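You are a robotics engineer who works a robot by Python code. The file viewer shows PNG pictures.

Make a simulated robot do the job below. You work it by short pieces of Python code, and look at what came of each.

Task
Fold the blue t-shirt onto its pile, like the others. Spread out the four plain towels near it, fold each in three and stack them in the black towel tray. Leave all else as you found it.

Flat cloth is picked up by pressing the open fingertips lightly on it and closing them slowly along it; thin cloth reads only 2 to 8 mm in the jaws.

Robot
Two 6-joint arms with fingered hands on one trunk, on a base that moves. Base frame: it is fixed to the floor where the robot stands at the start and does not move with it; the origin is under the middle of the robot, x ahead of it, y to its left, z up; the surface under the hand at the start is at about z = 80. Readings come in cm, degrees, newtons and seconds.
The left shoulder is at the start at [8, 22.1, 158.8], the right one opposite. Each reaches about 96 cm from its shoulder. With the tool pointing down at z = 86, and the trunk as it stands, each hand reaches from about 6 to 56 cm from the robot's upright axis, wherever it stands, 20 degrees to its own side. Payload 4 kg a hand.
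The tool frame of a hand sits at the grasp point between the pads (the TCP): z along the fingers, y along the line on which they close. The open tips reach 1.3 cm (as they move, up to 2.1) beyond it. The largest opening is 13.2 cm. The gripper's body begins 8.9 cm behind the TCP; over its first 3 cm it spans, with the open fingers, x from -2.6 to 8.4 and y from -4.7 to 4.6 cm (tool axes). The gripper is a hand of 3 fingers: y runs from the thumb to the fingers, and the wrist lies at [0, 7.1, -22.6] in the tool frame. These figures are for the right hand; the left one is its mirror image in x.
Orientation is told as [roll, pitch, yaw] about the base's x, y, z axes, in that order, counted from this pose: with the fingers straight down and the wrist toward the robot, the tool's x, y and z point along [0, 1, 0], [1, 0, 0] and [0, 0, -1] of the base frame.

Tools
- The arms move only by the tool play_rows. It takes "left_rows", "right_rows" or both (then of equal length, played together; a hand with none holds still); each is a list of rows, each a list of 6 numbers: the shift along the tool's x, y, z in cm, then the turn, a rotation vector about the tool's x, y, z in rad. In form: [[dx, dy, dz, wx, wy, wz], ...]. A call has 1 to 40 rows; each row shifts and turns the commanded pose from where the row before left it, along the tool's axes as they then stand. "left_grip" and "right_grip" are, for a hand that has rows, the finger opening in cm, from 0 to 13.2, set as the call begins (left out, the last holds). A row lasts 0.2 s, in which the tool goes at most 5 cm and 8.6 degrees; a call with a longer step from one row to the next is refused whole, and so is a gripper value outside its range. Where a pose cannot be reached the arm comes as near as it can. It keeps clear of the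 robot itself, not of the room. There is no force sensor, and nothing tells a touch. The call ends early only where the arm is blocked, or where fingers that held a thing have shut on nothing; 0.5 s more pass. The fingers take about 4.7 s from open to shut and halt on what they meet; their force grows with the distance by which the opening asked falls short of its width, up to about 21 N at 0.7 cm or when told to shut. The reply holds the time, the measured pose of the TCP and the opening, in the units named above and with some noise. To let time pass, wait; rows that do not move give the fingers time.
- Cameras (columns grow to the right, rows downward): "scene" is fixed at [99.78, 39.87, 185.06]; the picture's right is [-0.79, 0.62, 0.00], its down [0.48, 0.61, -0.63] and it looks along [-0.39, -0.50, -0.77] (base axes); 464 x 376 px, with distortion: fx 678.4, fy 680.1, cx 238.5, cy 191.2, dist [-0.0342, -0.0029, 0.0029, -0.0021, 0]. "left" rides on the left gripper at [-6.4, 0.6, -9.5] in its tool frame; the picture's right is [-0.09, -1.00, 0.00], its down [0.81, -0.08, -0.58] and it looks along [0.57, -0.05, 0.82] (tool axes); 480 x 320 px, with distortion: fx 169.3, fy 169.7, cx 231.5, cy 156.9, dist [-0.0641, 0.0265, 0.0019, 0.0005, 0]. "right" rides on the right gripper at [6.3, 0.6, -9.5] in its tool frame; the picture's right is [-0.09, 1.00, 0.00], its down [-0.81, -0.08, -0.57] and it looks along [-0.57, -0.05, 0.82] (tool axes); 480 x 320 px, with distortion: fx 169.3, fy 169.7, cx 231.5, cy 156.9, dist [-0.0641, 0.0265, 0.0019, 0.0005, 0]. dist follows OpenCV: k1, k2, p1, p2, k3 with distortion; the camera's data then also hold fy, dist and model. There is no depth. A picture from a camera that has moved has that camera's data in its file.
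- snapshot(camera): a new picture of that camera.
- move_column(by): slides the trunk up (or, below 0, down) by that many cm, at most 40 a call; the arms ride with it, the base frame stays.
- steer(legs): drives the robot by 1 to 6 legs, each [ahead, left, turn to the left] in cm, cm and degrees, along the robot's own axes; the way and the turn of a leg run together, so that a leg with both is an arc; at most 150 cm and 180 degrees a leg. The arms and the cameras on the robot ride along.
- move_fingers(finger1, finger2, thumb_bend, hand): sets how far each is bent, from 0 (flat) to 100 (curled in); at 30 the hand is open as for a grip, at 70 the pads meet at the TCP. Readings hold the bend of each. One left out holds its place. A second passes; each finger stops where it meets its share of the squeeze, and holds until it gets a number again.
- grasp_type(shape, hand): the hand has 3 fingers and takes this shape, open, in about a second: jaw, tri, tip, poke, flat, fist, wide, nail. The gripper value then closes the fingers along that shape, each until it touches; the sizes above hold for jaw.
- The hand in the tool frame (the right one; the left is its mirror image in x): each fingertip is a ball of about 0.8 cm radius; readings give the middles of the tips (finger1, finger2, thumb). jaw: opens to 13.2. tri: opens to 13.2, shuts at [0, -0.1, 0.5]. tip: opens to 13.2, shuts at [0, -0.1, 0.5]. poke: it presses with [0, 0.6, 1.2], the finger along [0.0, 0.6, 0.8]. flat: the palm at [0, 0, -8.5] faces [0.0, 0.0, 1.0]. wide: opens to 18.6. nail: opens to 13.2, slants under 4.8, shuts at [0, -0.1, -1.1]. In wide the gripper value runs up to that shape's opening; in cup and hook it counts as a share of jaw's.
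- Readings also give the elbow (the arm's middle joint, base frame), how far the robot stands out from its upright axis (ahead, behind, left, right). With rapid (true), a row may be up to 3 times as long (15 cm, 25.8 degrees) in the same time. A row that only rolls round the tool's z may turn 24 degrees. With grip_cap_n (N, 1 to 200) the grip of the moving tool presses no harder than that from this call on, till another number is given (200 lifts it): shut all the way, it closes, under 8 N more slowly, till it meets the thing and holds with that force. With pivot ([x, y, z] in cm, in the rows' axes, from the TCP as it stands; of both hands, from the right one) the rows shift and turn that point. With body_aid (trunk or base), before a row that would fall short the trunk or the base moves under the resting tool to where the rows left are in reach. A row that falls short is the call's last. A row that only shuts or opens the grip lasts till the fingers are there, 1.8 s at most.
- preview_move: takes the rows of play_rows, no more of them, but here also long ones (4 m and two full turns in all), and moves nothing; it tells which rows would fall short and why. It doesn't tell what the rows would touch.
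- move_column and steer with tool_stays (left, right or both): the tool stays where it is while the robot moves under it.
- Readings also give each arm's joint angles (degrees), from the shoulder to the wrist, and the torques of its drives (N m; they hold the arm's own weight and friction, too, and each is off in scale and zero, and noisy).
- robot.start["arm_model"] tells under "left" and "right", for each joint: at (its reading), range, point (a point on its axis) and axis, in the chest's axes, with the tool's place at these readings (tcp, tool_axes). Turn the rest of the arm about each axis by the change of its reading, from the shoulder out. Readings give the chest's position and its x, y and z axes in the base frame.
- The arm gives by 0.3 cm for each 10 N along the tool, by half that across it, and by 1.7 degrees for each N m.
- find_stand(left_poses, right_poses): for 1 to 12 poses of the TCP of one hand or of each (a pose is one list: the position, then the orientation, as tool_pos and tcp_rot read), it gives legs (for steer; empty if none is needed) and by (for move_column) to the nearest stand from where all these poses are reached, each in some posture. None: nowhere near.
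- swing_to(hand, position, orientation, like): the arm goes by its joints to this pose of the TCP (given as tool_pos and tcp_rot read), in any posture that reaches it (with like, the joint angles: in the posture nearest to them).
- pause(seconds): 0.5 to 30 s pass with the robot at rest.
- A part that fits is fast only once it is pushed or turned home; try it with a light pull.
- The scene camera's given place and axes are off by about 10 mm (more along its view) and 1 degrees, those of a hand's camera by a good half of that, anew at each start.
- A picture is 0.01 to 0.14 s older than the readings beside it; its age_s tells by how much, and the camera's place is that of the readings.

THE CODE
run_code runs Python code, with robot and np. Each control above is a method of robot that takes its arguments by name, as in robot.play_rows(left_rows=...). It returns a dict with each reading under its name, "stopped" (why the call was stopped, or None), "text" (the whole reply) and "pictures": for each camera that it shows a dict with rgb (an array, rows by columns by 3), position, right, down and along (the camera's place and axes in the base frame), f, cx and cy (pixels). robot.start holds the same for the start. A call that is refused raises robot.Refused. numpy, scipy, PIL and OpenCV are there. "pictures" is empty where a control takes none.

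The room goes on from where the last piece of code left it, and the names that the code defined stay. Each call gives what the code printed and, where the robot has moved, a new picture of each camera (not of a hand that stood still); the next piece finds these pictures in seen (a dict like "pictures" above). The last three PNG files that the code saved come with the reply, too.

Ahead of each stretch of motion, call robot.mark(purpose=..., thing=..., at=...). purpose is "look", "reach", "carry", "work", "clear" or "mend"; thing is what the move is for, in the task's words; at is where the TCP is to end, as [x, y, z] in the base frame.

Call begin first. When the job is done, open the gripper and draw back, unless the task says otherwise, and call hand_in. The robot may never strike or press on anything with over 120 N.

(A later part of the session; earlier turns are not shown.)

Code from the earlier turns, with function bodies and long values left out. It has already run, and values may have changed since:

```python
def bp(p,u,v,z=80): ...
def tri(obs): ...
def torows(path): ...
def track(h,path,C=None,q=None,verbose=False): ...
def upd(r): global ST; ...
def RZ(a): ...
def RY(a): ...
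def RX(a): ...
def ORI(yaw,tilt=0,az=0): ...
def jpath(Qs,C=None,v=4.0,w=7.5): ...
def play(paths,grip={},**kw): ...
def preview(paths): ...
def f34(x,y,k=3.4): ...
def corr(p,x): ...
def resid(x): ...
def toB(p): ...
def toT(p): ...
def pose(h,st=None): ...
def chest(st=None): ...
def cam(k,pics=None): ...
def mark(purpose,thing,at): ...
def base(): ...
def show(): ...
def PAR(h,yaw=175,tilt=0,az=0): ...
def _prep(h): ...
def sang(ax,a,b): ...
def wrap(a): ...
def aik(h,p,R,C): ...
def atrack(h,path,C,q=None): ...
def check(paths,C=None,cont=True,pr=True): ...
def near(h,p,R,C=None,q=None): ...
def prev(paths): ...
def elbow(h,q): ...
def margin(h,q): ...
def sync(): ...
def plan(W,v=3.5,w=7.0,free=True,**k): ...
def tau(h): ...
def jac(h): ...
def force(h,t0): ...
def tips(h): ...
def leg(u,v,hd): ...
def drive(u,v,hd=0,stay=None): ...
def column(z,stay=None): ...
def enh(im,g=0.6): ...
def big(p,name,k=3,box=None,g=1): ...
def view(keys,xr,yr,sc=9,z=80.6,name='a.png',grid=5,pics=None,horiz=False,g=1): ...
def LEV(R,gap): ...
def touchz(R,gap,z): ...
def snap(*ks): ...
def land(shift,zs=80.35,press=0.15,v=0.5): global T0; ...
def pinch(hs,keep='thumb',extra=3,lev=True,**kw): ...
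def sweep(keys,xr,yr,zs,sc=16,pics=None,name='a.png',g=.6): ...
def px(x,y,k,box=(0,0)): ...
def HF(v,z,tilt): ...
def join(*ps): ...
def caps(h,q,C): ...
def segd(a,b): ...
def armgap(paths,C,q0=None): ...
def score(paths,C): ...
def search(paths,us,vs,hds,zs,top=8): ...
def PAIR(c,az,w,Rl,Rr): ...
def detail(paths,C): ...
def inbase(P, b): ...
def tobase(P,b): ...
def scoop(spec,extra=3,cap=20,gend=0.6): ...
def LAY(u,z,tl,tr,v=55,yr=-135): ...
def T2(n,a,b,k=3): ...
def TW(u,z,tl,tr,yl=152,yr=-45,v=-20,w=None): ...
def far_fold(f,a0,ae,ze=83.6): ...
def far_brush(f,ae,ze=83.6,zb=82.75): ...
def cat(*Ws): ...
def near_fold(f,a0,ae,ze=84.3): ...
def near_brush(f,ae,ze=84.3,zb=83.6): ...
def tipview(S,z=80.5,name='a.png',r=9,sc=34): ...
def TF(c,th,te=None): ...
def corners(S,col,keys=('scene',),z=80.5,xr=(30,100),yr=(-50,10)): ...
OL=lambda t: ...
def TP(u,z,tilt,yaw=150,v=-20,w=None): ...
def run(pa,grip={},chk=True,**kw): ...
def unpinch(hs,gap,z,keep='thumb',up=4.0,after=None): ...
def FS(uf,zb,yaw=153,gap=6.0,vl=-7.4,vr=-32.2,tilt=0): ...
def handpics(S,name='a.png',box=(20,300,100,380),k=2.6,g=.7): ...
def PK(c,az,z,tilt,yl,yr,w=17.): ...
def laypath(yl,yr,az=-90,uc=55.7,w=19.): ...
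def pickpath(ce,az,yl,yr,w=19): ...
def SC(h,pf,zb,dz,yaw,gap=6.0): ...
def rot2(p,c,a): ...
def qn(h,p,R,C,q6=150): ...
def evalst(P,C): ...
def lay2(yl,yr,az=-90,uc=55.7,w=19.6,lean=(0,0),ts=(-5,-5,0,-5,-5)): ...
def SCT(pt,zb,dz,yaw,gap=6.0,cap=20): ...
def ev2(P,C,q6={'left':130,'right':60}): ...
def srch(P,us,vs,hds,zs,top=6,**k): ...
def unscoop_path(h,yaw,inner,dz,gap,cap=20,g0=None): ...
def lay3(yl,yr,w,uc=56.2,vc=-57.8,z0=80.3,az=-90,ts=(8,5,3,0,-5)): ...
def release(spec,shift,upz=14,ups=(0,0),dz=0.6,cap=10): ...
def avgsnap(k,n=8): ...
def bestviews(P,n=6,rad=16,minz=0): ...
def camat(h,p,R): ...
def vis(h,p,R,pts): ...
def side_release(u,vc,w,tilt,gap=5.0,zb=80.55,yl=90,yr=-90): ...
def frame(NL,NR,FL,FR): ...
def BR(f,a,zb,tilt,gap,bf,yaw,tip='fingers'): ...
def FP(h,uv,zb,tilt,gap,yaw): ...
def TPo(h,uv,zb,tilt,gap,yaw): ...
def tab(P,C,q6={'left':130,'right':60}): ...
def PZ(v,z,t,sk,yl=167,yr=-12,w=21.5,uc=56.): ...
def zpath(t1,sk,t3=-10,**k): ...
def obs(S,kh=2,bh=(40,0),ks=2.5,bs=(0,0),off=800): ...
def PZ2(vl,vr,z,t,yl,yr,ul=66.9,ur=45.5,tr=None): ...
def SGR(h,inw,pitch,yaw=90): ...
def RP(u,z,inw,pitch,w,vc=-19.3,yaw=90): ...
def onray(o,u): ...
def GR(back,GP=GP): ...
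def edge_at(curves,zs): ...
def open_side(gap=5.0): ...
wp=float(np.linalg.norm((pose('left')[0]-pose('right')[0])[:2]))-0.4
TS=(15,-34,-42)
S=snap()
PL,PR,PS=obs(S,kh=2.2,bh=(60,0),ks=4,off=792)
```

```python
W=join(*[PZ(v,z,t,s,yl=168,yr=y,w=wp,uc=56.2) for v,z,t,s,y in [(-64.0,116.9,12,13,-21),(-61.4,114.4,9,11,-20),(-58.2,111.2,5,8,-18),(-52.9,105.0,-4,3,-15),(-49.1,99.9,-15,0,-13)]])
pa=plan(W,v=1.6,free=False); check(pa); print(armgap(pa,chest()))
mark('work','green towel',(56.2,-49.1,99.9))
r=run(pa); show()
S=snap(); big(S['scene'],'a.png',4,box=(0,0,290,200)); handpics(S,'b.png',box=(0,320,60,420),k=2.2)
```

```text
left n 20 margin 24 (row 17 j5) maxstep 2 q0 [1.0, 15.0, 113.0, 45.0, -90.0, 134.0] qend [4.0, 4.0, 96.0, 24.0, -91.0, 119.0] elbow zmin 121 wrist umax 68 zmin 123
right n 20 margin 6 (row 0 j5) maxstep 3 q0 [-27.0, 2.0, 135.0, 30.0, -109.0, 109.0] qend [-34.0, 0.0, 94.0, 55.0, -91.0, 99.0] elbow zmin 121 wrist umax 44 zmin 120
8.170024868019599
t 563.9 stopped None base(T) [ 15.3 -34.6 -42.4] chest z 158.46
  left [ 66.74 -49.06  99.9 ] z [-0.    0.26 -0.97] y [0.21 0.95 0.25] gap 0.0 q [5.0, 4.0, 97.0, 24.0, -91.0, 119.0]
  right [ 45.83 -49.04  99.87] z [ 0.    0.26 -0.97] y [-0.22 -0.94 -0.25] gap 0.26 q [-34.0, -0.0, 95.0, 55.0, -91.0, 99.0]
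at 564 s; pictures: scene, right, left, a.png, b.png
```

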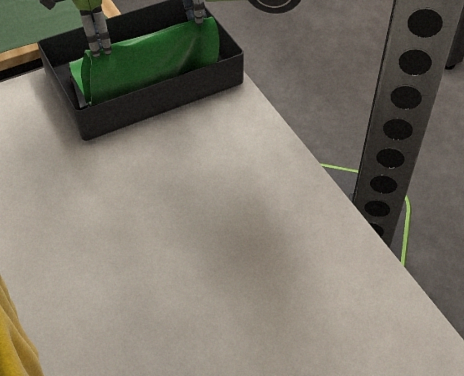

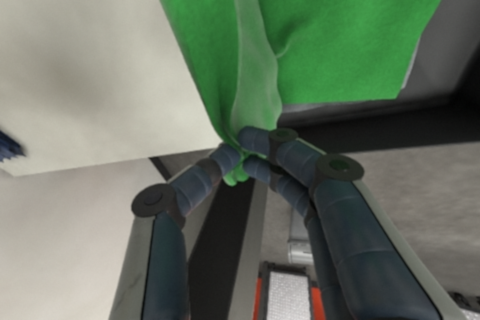

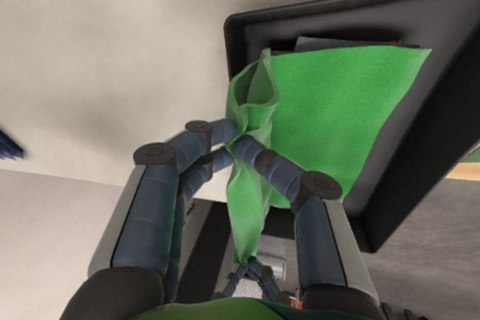

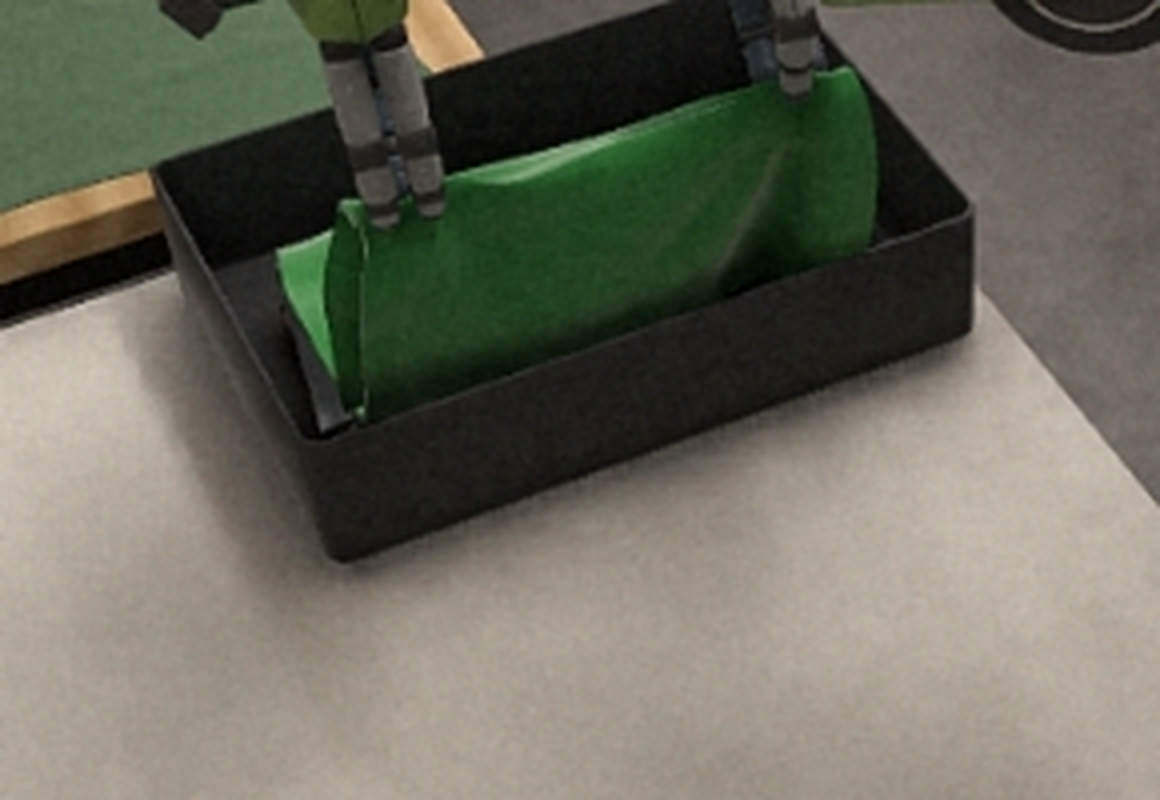

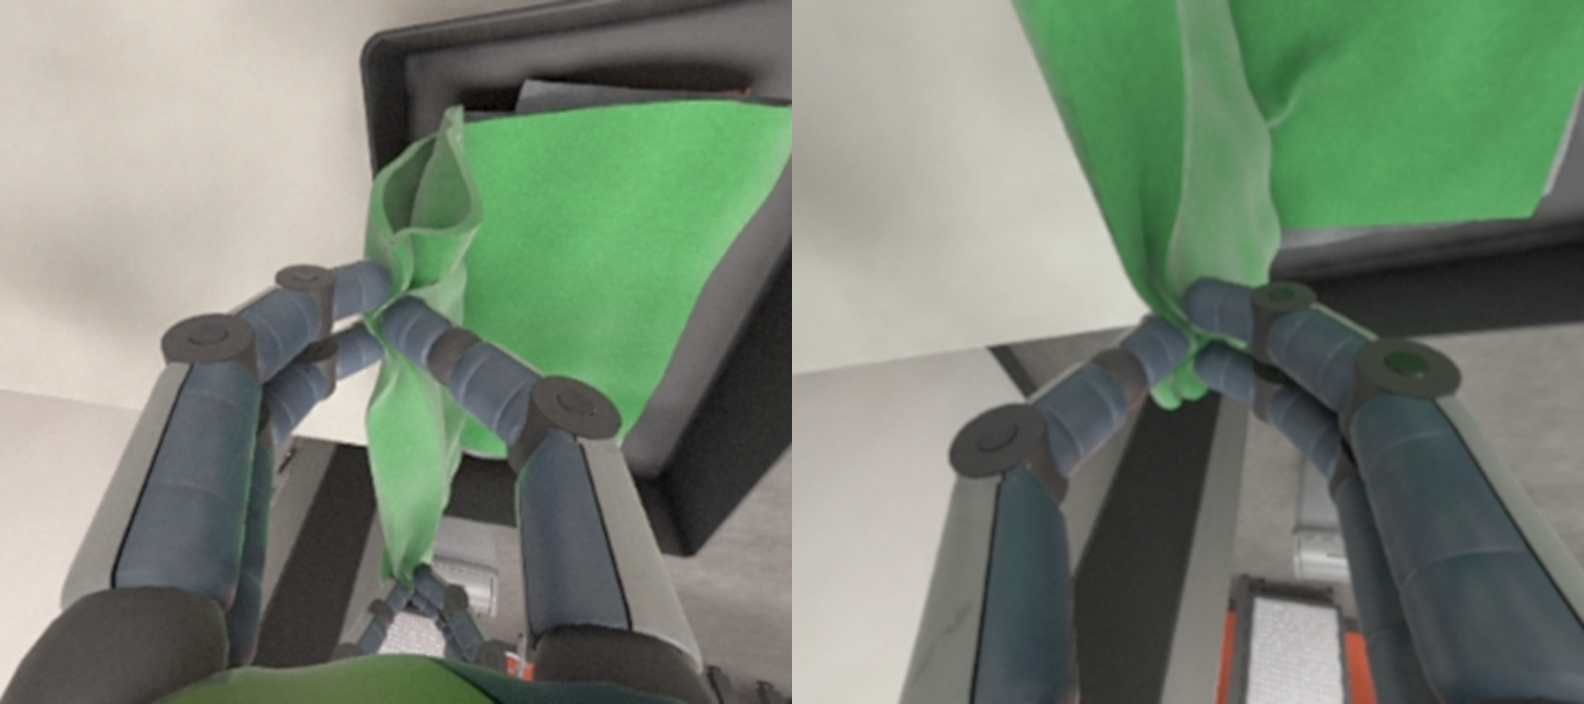

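```python
PL,PR,PS=obs(S,kh=2.2,bh=(60,0),ks=4,off=792)
cl=cam('left',S)
print('far hem corner',tri([(cl,432,49),PS(279,250)]))
print('near hem corner',tri([PL(622,443),PR(1533,214)]))
print('short corner',tri([PL(460,107),PS(352,408)]))
print('flap hem bits', [bp(*PR(*q),z=87).round(1) for q in [(1310,85),(1270,125),(1280,235)]])
view(['left','right'],(34,78),(-72,-42),sc=16,z=85.5,pics=S,name='c.png',horiz=True)
big(S['right'],'d.png',3,g=.7)
```

```text
far hem corner (array([ 69.96018717, -67.20741301,  83.854994  ]), [array([-0.,  0.]), array([-0., -0.])])
near hem corner (array([ 37.22196455, -68.14729728,  76.99313249]), [array([-1.3, -0.5]), array([ 2.7, -0.2])])
short corner (array([ 71.55136096, -50.36937349,  86.37104546]), [array([-0.3,  2.1]), array([-1. ,  0.3])])
flap hem bits [array([ 50.5, -53.6,  87. ]), array([ 49.3, -51.5,  87. ]), array([ 43.5, -51.1,  87. ])]
at 564 s; pictures: c.png, d.png
```

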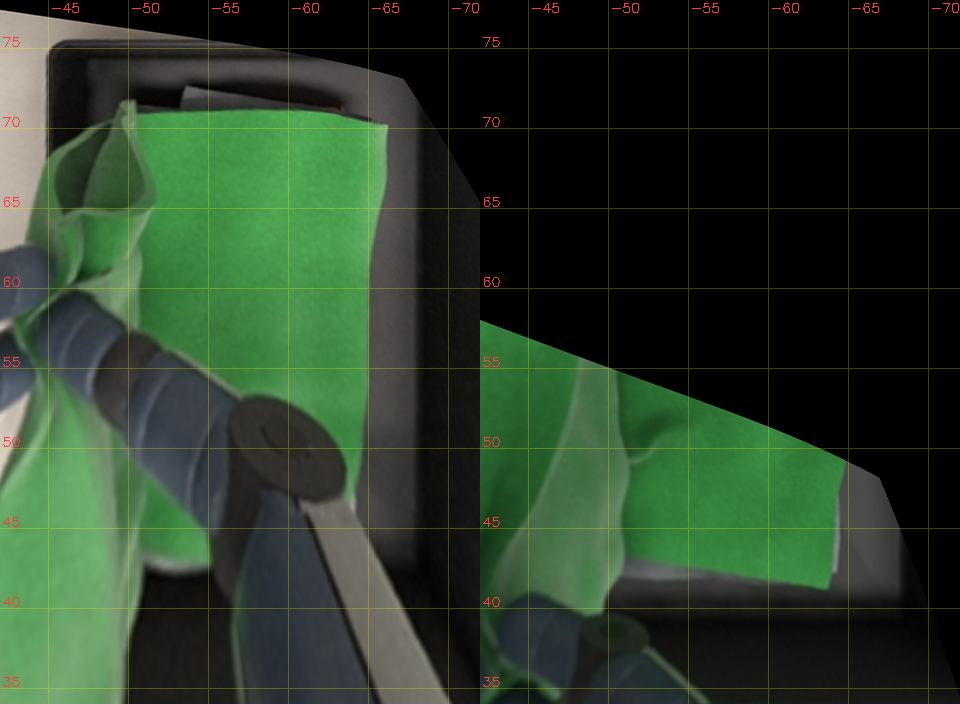

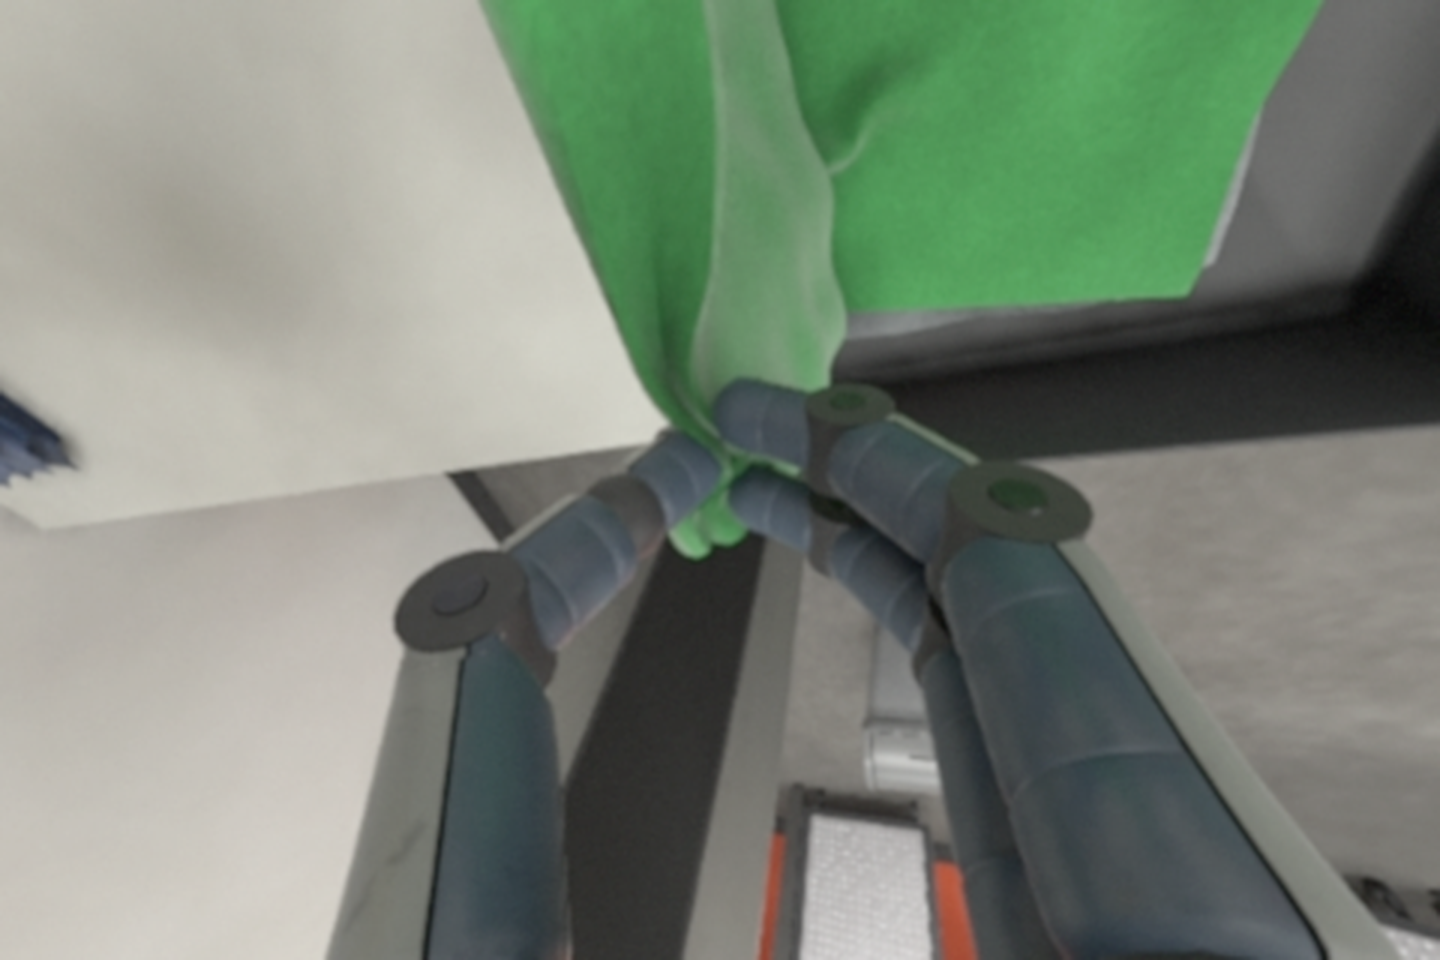

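```python
print('long-side top end',tri([PL(395,235),PS(363,228)]))
print('flap top end',tri([PL(475,228),PS(345,203)]))
print('right end', [bp(*PS(850,70),z=z).round(1) for z in (99,100,101)],[bp(*PS(877,190),z=z).round(1) for z in (92,94)])
ul,ur=66.7,45.7
P2=[PZ2(-49.3,-49.3,98.5,-20,184,-10,ul,ur,-15),PZ2(-51.2,-50.9,97.6,-20,186,-9,ul,ur),PZ2(-54.6,-53.9,96.7,-22,186,-8,ul,ur),PZ2(-58.4,-57.5,94.3,-24,185,-7,ul,ur),PZ2(-61.3,-60.3,91.2,-24,183,-6,ul,ur),PZ2(-62.8,-61.7,88.5,-22,182,-6,ul,ur)]
pa=plan(join(*P2),v=1.4,free=False); check(pa); print(armgap(pa,chest()))
S2={k:avgsnap(k,6) for k in ('scene',)}
big(S2['scene'],'a.png',7,box=(50,0,240,130),g=.7)
```

```text
long-side top end (array([ 69.03795896, -49.32992788,  98.22078122]), [array([0.1, 0.8]), array([-0.2,  0.1])])
flap top end (array([ 69.12166987, -51.81611685,  97.99068778]), [array([0. , 1.2]), array([-0.3,  0.2])])
right end [array([ 42.9, -48.2,  99. ]), array([ 43.4, -47. , 100. ]), array([ 44. , -45.8, 101. ])] [array([ 42.2, -46.8,  92. ]), array([ 43.3, -44.6,  94. ])]
left n 17 margin 24 (row 0 j5) maxstep 7 q0 [4.0, 4.0, 96.0, 24.0, -91.0, 119.0] qend [-11.0, 27.0, 44.0, 11.0, -56.0, 140.0] elbow zmin 121 wrist umax 68 zmin 112
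right n 17 margin 13 (row 12 j5) maxstep 4 q0 [-34.0, 0.0, 94.0, 55.0, -91.0, 99.0] qend [-14.0, 16.0, 51.0, 55.0, -99.0, 61.0] elbow zmin 121 wrist umax 45 zmin 107
7.946324492155162
at 564 s; pictures: a.png
```

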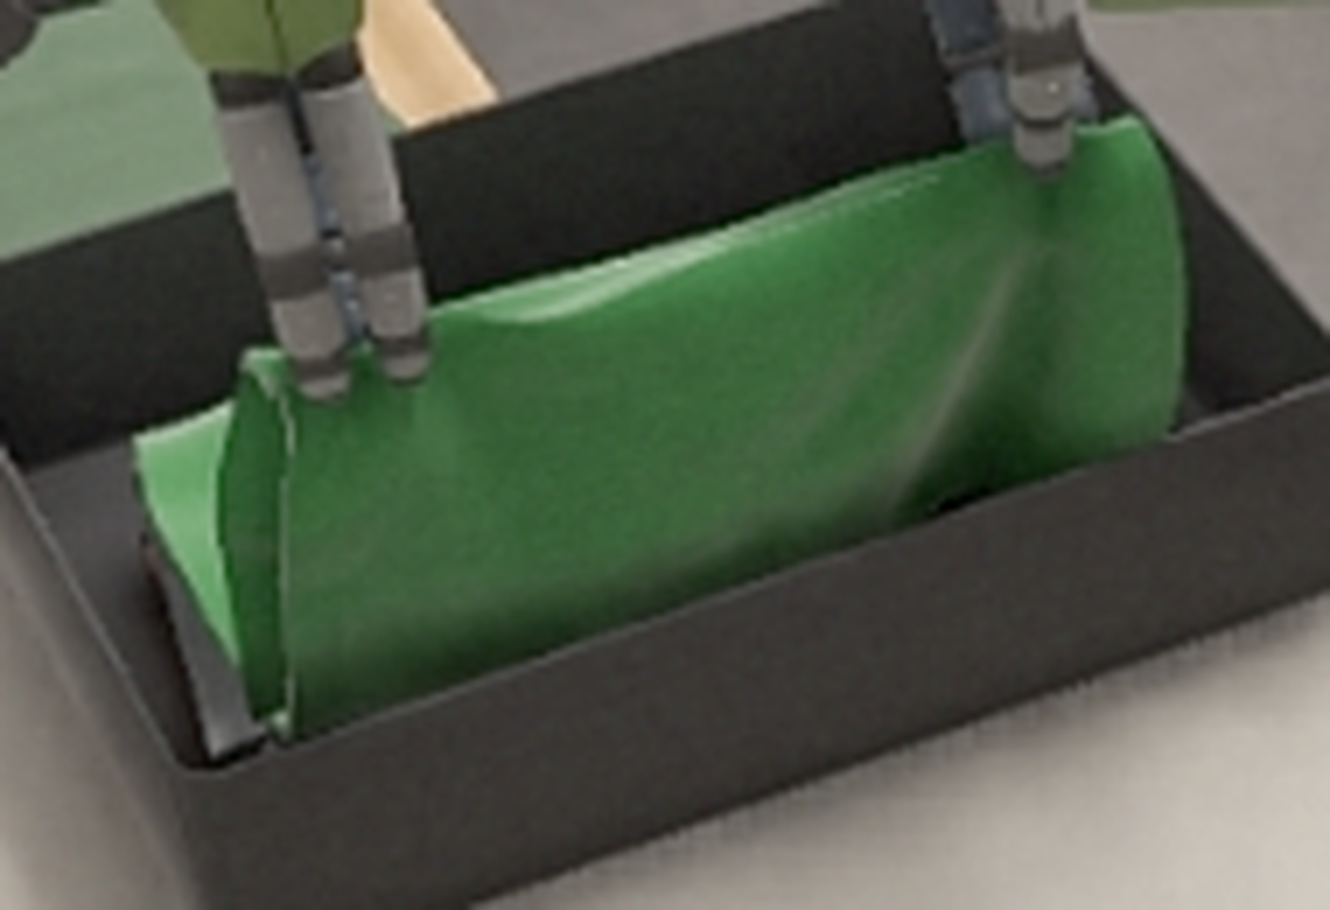

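```python
ul,ur=66.7,45.5
P2=[PZ2(-49.3,-49.4,98.6,-20,184,-10,ul,45.65,-15),PZ2(-51.2,-51.1,97.8,-20,186,-9,ul,ur),PZ2(-54.6,-54.2,96.9,-22,186,-8,ul,ur),PZ2(-58.4,-57.8,94.5,-24,185,-7,ul,ur)]
pa=plan(join(*P2),v=1.4,free=False); check(pa)
mark('work','green towel',(56.1,-58.1,94.5))
r=run(pa); show()
S=snap('left','right'); S['scene']=avgsnap('scene',6); big(S['scene'],'a.png',7,box=(50,0,240,130),g=.7); handpics(S,'b.png',box=(0,320,60,420),k=2.2)
```

```text
left n 12 margin 24 (row 0 j5) maxstep 6 q0 [4.0, 4.0, 96.0, 24.0, -91.0, 119.0] qend [-9.0, 17.0, 70.0, 8.0, -72.0, 145.0] elbow zmin 121 wrist umax 68 zmin 118
right n 12 margin 12 (row 12 j5) maxstep 4 q0 [-34.0, 0.0, 94.0, 55.0, -91.0, 99.0] qend [-18.0, 8.0, 71.0, 60.0, -103.0, 75.0] elbow zmin 121 wrist umax 45 zmin 112
t 567.0 stopped None base(T) [ 15.3 -34.6 -42.4] chest z 158.46
  left [ 66.69 -58.4   94.49] z [-0.    0.41 -0.91] y [-0.09  0.91  0.41] gap 0.0 q [-9.0, 16.0, 71.0, 8.0, -73.0, 145.0]
  right [ 45.52 -57.79  94.46] z [ 0.    0.4  -0.92] y [-0.12 -0.91 -0.4 ] gap 0.26 q [-18.0, 8.0, 73.0, 60.0, -102.0, 76.0]
at 567 s; pictures: scene, right, left, a.png, b.png
```

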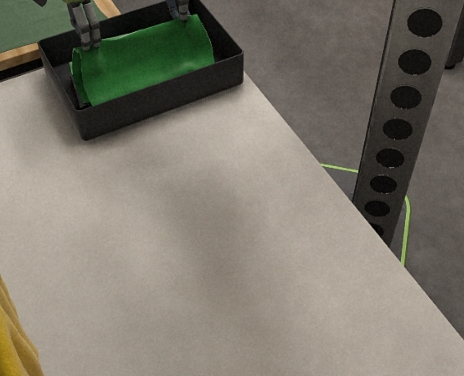

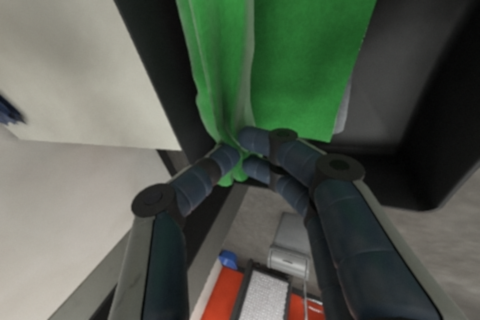

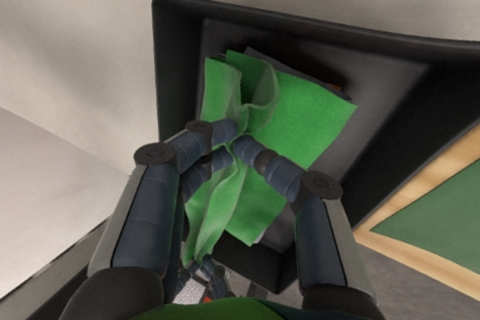

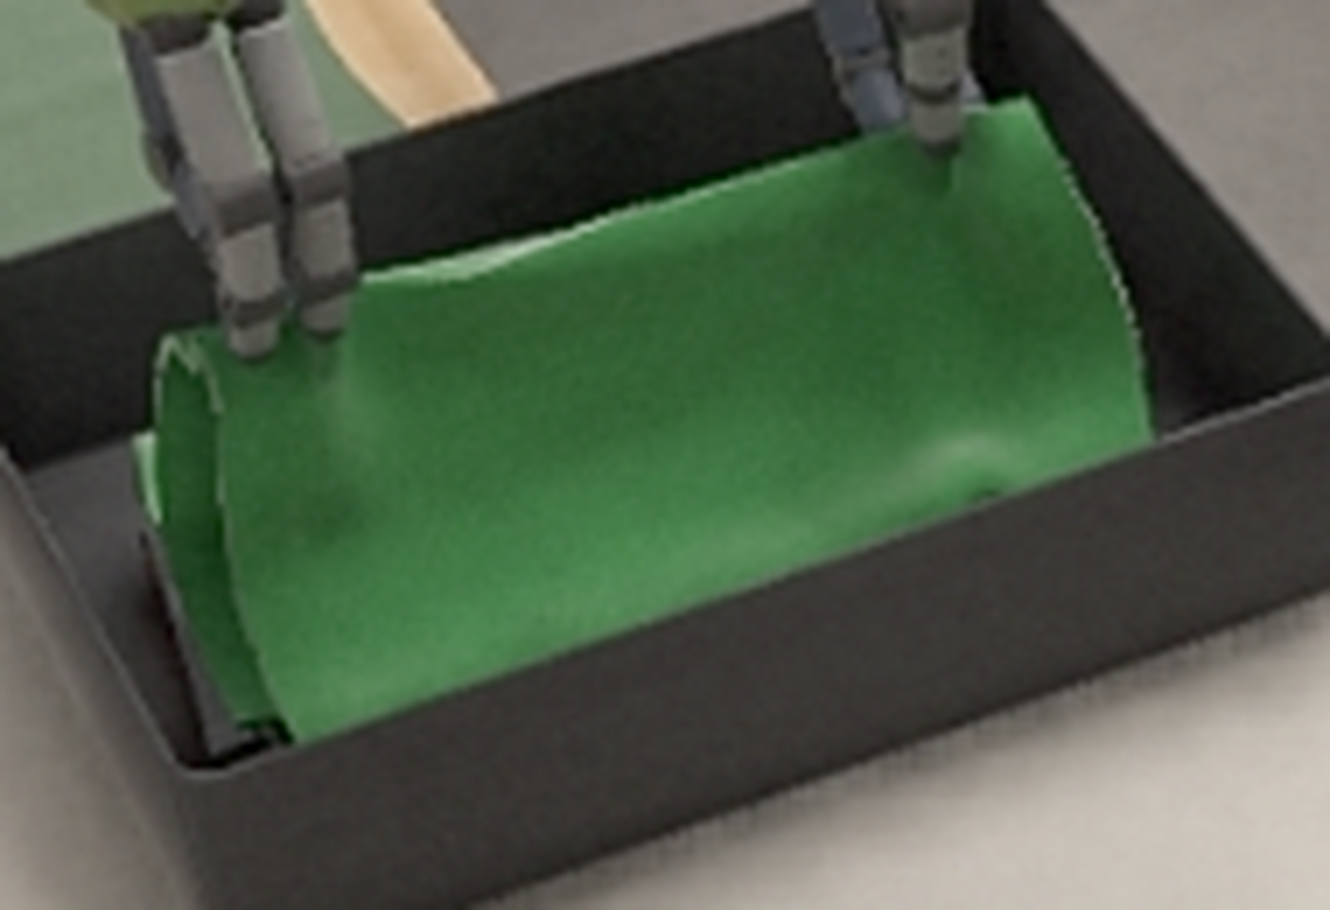

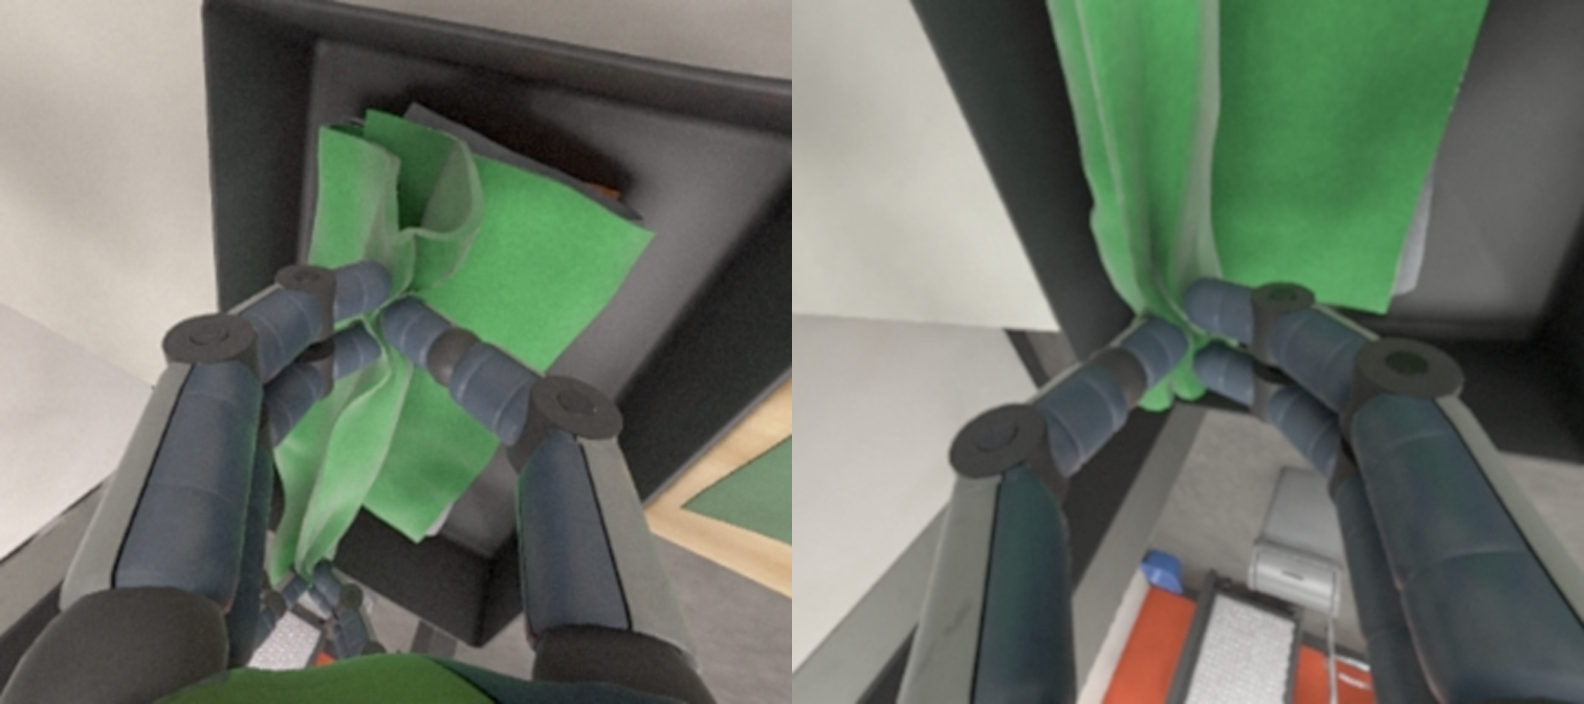

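```python
P2=[PZ2(-61.3,-60.5,91.4,-24,183,-6,ul,ur),PZ2(-62.9,-61.9,88.5,-22,182,-6,ul,ur)]
pa=plan(join(*P2),v=1.3,free=False); check(pa)
mark('work','green towel',(56.1,-62.4,88.5))
r=run(pa); show()
S=snap('left','right'); S['scene']=avgsnap('scene',6); big(S['scene'],'a.png',7,box=(50,0,240,130),g=.7); handpics(S,'b.png',box=(0,320,60,420),k=2.2)
```

```text
left n 8 margin 26 (row 8 j3) maxstep 4 q0 [-9.0, 17.0, 70.0, 8.0, -72.0, 145.0] qend [-11.0, 27.0, 44.0, 11.0, -56.0, 140.0] elbow zmin 124 wrist umax 66 zmin 112
right n 8 margin 12 (row 2 j5) maxstep 3 q0 [-18.0, 8.0, 72.0, 60.0, -103.0, 75.0] qend [-14.0, 16.0, 52.0, 54.0, -99.0, 61.0] elbow zmin 122 wrist umax 45 zmin 107
t 569.3 stopped None base(T) [ 15.3 -34.6 -42.4] chest z 158.46
  left [ 66.72 -62.95  88.44] z [-0.    0.37 -0.93] y [-0.04  0.93  0.37] gap 0.0 q [-11.0, 26.0, 46.0, 11.0, -57.0, 141.0]
  right [ 45.51 -61.92  88.51] z [ 0.    0.38 -0.93] y [-0.11 -0.92 -0.37] gap 0.26 q [-14.0, 15.0, 53.0, 55.0, -99.0, 62.0]
at 569 s; pictures: scene, right, left, a.png, b.png
```

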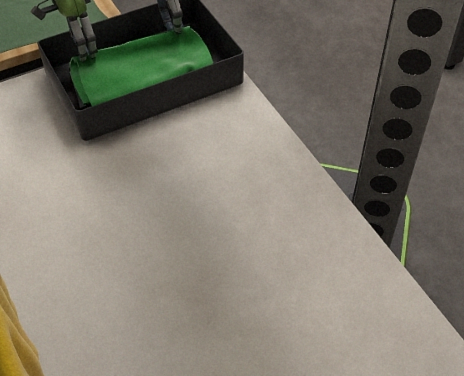

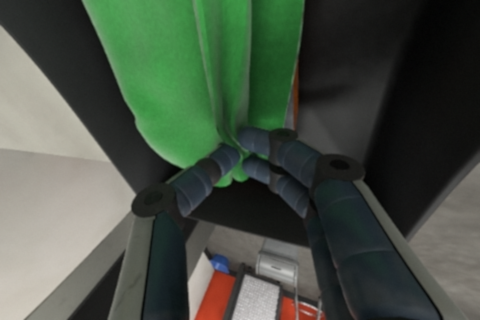

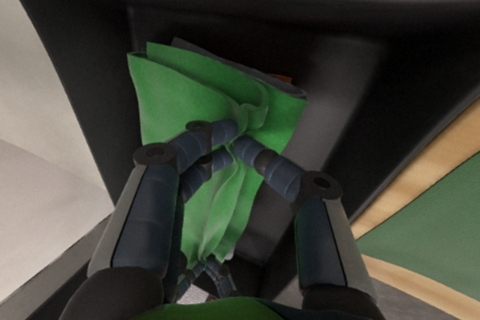

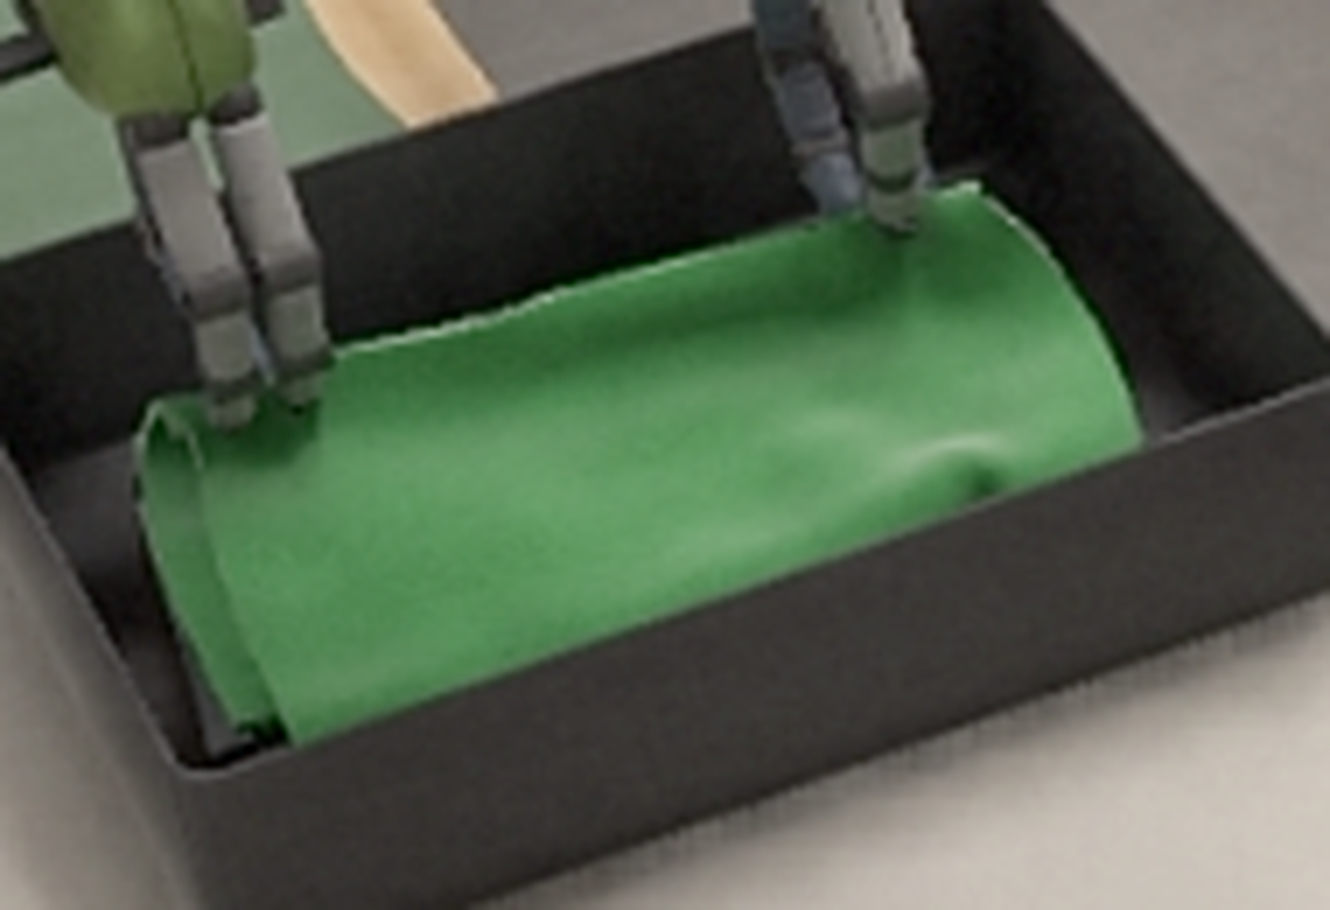

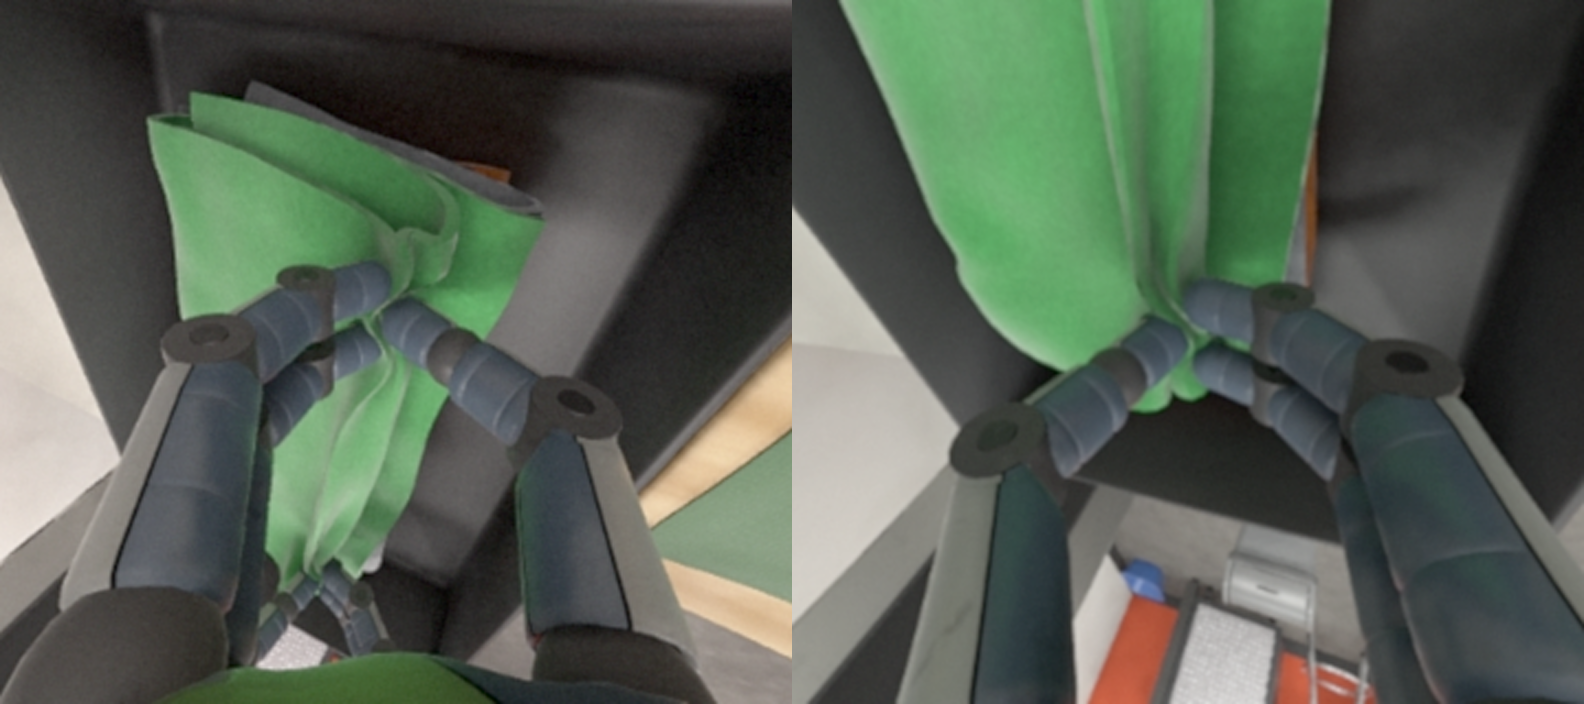

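```python
pa=plan(join(PZ2(-63.9,-62.6,88.0,-22,180,-7,66.8,45.4)),v=0.8,free=False); check(pa)
mark('work','green towel',(56.1,-63.2,88.0))
r=run(pa)
pa=release({'left':(88,'fingers',3.8,86.7),'right':(-98,'thumb',3.8,86.7)},{'left':(0.4,-0.2),'right':(-0.2,-0.2)},upz=14,ups=(0,5),dz=0.7,cap=14)
check(pa); print([ (pa[h][-1][0]).round(1) for h in pa])
S=snap('left','right'); S['scene']=avgsnap('scene',6); big(S['scene'],'a.png',7,box=(50,0,240,130),g=.7); handpics(S,'b.png',box=(0,320,60,420),k=2.2)
```

```text
left n 2 margin 19 (row 2 j3) maxstep 4 q0 [-11.0, 27.0, 44.0, 11.0, -56.0, 140.0] qend [-12.0, 30.0, 37.0, 13.0, -54.0, 138.0] elbow zmin 127 wrist umax 67 zmin 112
right n 2 margin 16 (row 0 j5) maxstep 1 q0 [-14.0, 16.0, 52.0, 55.0, -99.0, 61.0] qend [-13.0, 16.0, 50.0, 54.0, -98.0, 60.0] elbow zmin 123 wrist umax 45 zmin 106
left n 15 margin 19 (row 0 j3) maxstep 9 q0 [-12.0, 30.0, 37.0, 13.0, -54.0, 138.0] qend [-5.0, 12.0, 88.0, 23.0, -77.0, 135.0] elbow zmin 123 wrist umax 67 zmin 111
right n 15 margin 10 (row 15 j5) maxstep 7 q0 [-13.0, 16.0, 50.0, 54.0, -98.0, 60.0] qend [-23.0, 2.0, 97.0, 48.0, -105.0, 89.0] elbow zmin 121 wrist umax 45 zmin 106
[array([ 67.1, -60.9, 101.7]), array([ 44.9, -59.5, 101.6])]
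at 570 s; pictures: scene, right, left, a.png, b.png
```

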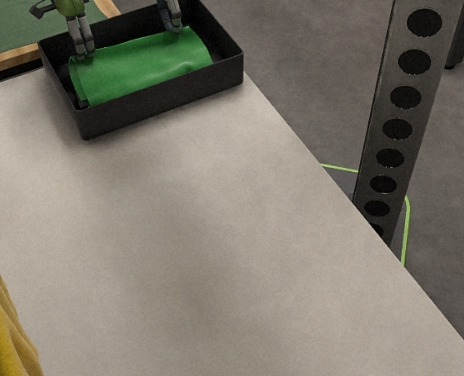

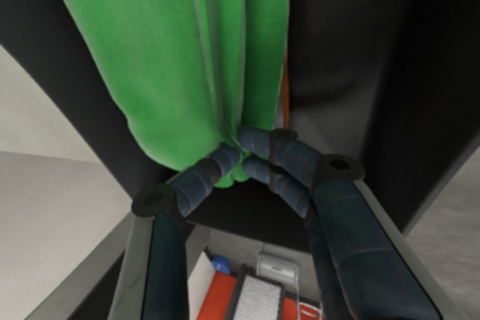

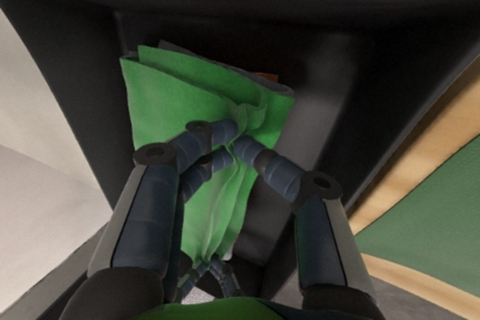

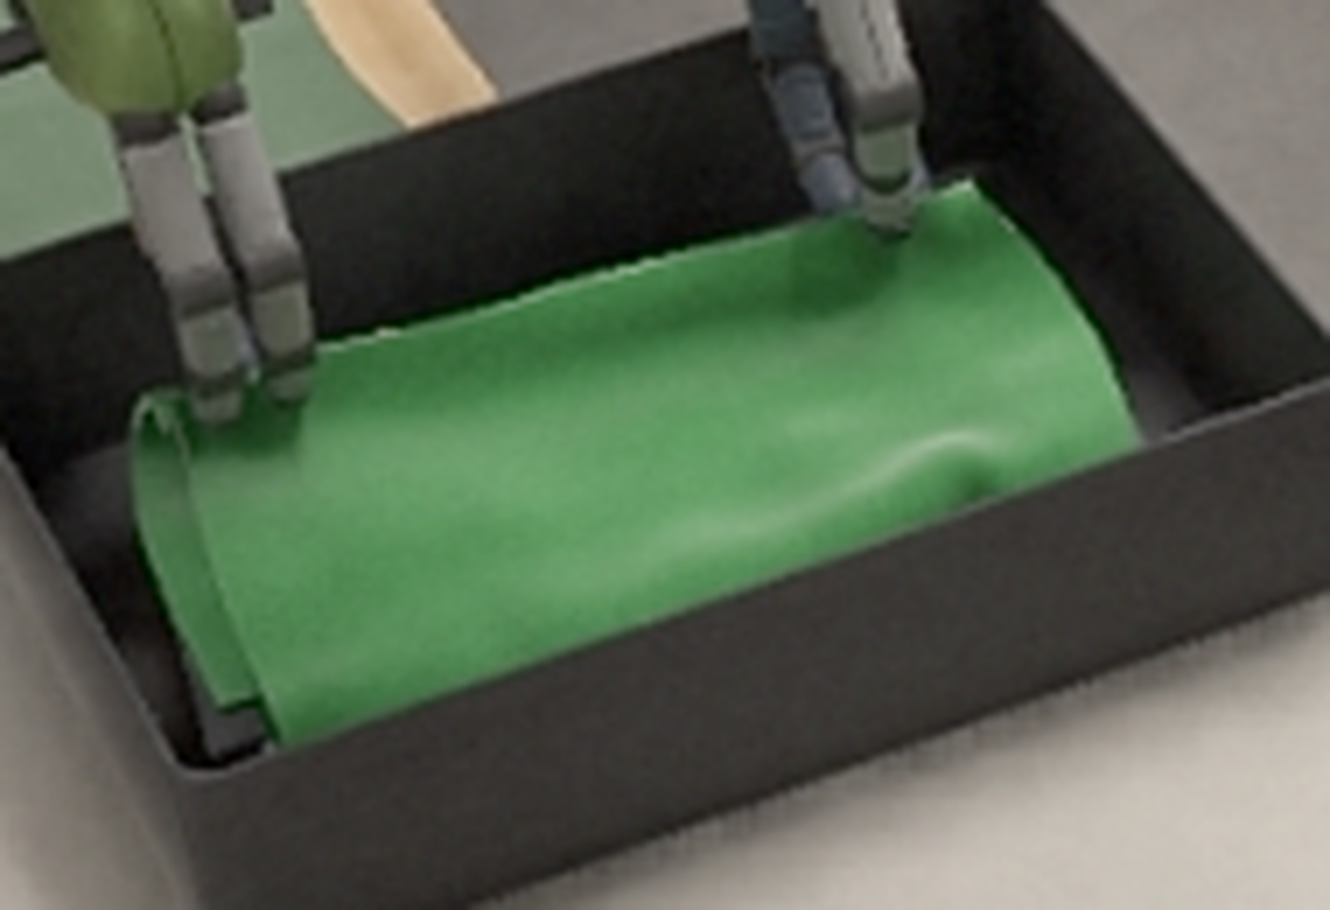

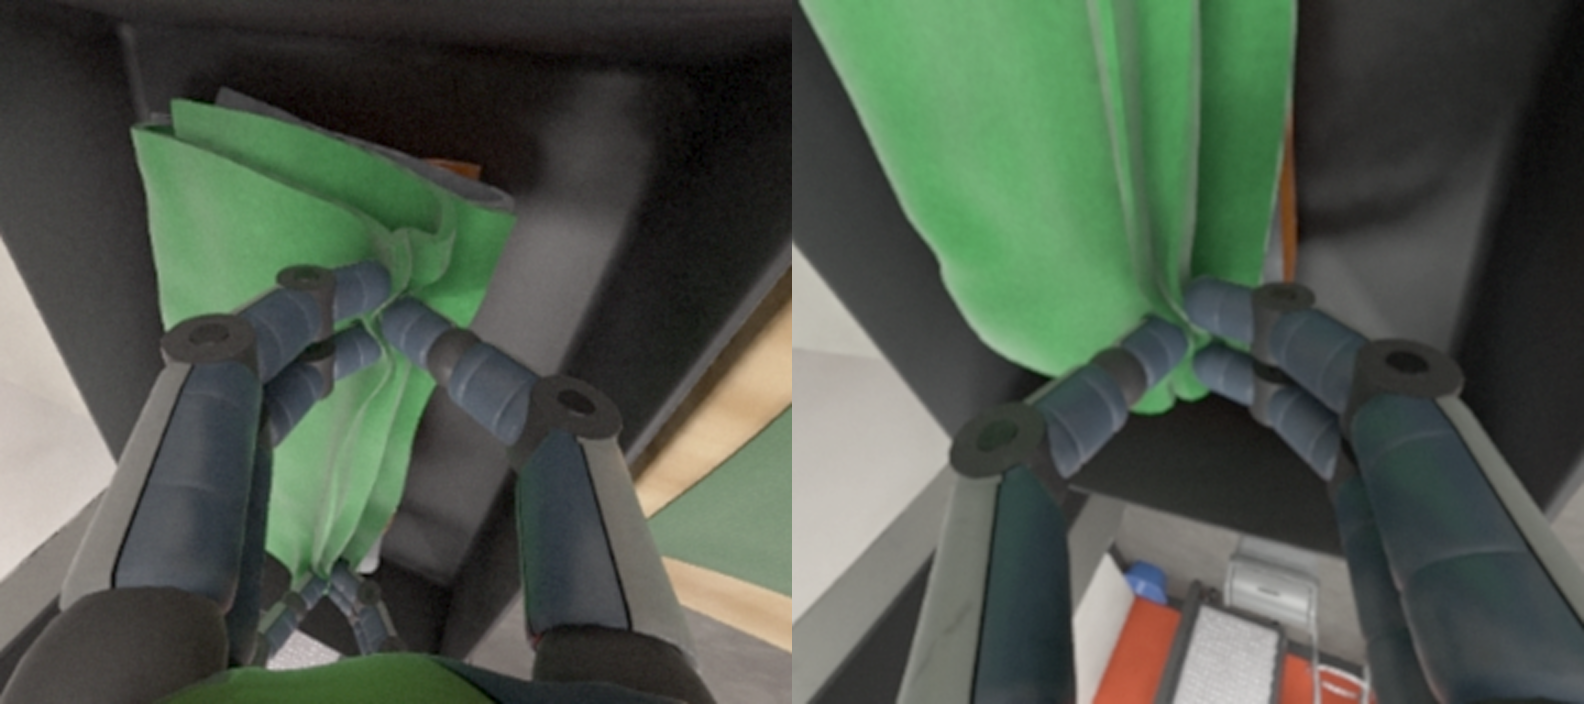

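```python
mark('clear','green towel',(56,-60,101.6))
r=run(pa,{'left':3.8,'right':3.8}); show()
S=snap('left','right'); S['scene']=avgsnap('scene',6); big(S['scene'],'a.png',7,box=(50,0,240,130),g=.7); handpics(S,'b.png',box=(0,320,60,420),k=2.2)
```

```text
t 573.8 stopped None base(T) [ 15.3 -34.6 -42.4] chest z 158.46
  left [ 67.15 -60.89 101.71] z [ 0.    0.13 -0.99] y [0.03 0.99 0.13] gap 3.89 q [-5.0, 12.0, 89.0, 23.0, -77.0, 135.0]
  right [ 44.98 -59.48 101.64] z [ 0.02  0.12 -0.99] y [-0.14 -0.98 -0.13] gap 3.79 q [-23.0, 2.0, 98.0, 48.0, -105.0, 89.0]
at 574 s; pictures: scene, right, left, a.png, b.png
```

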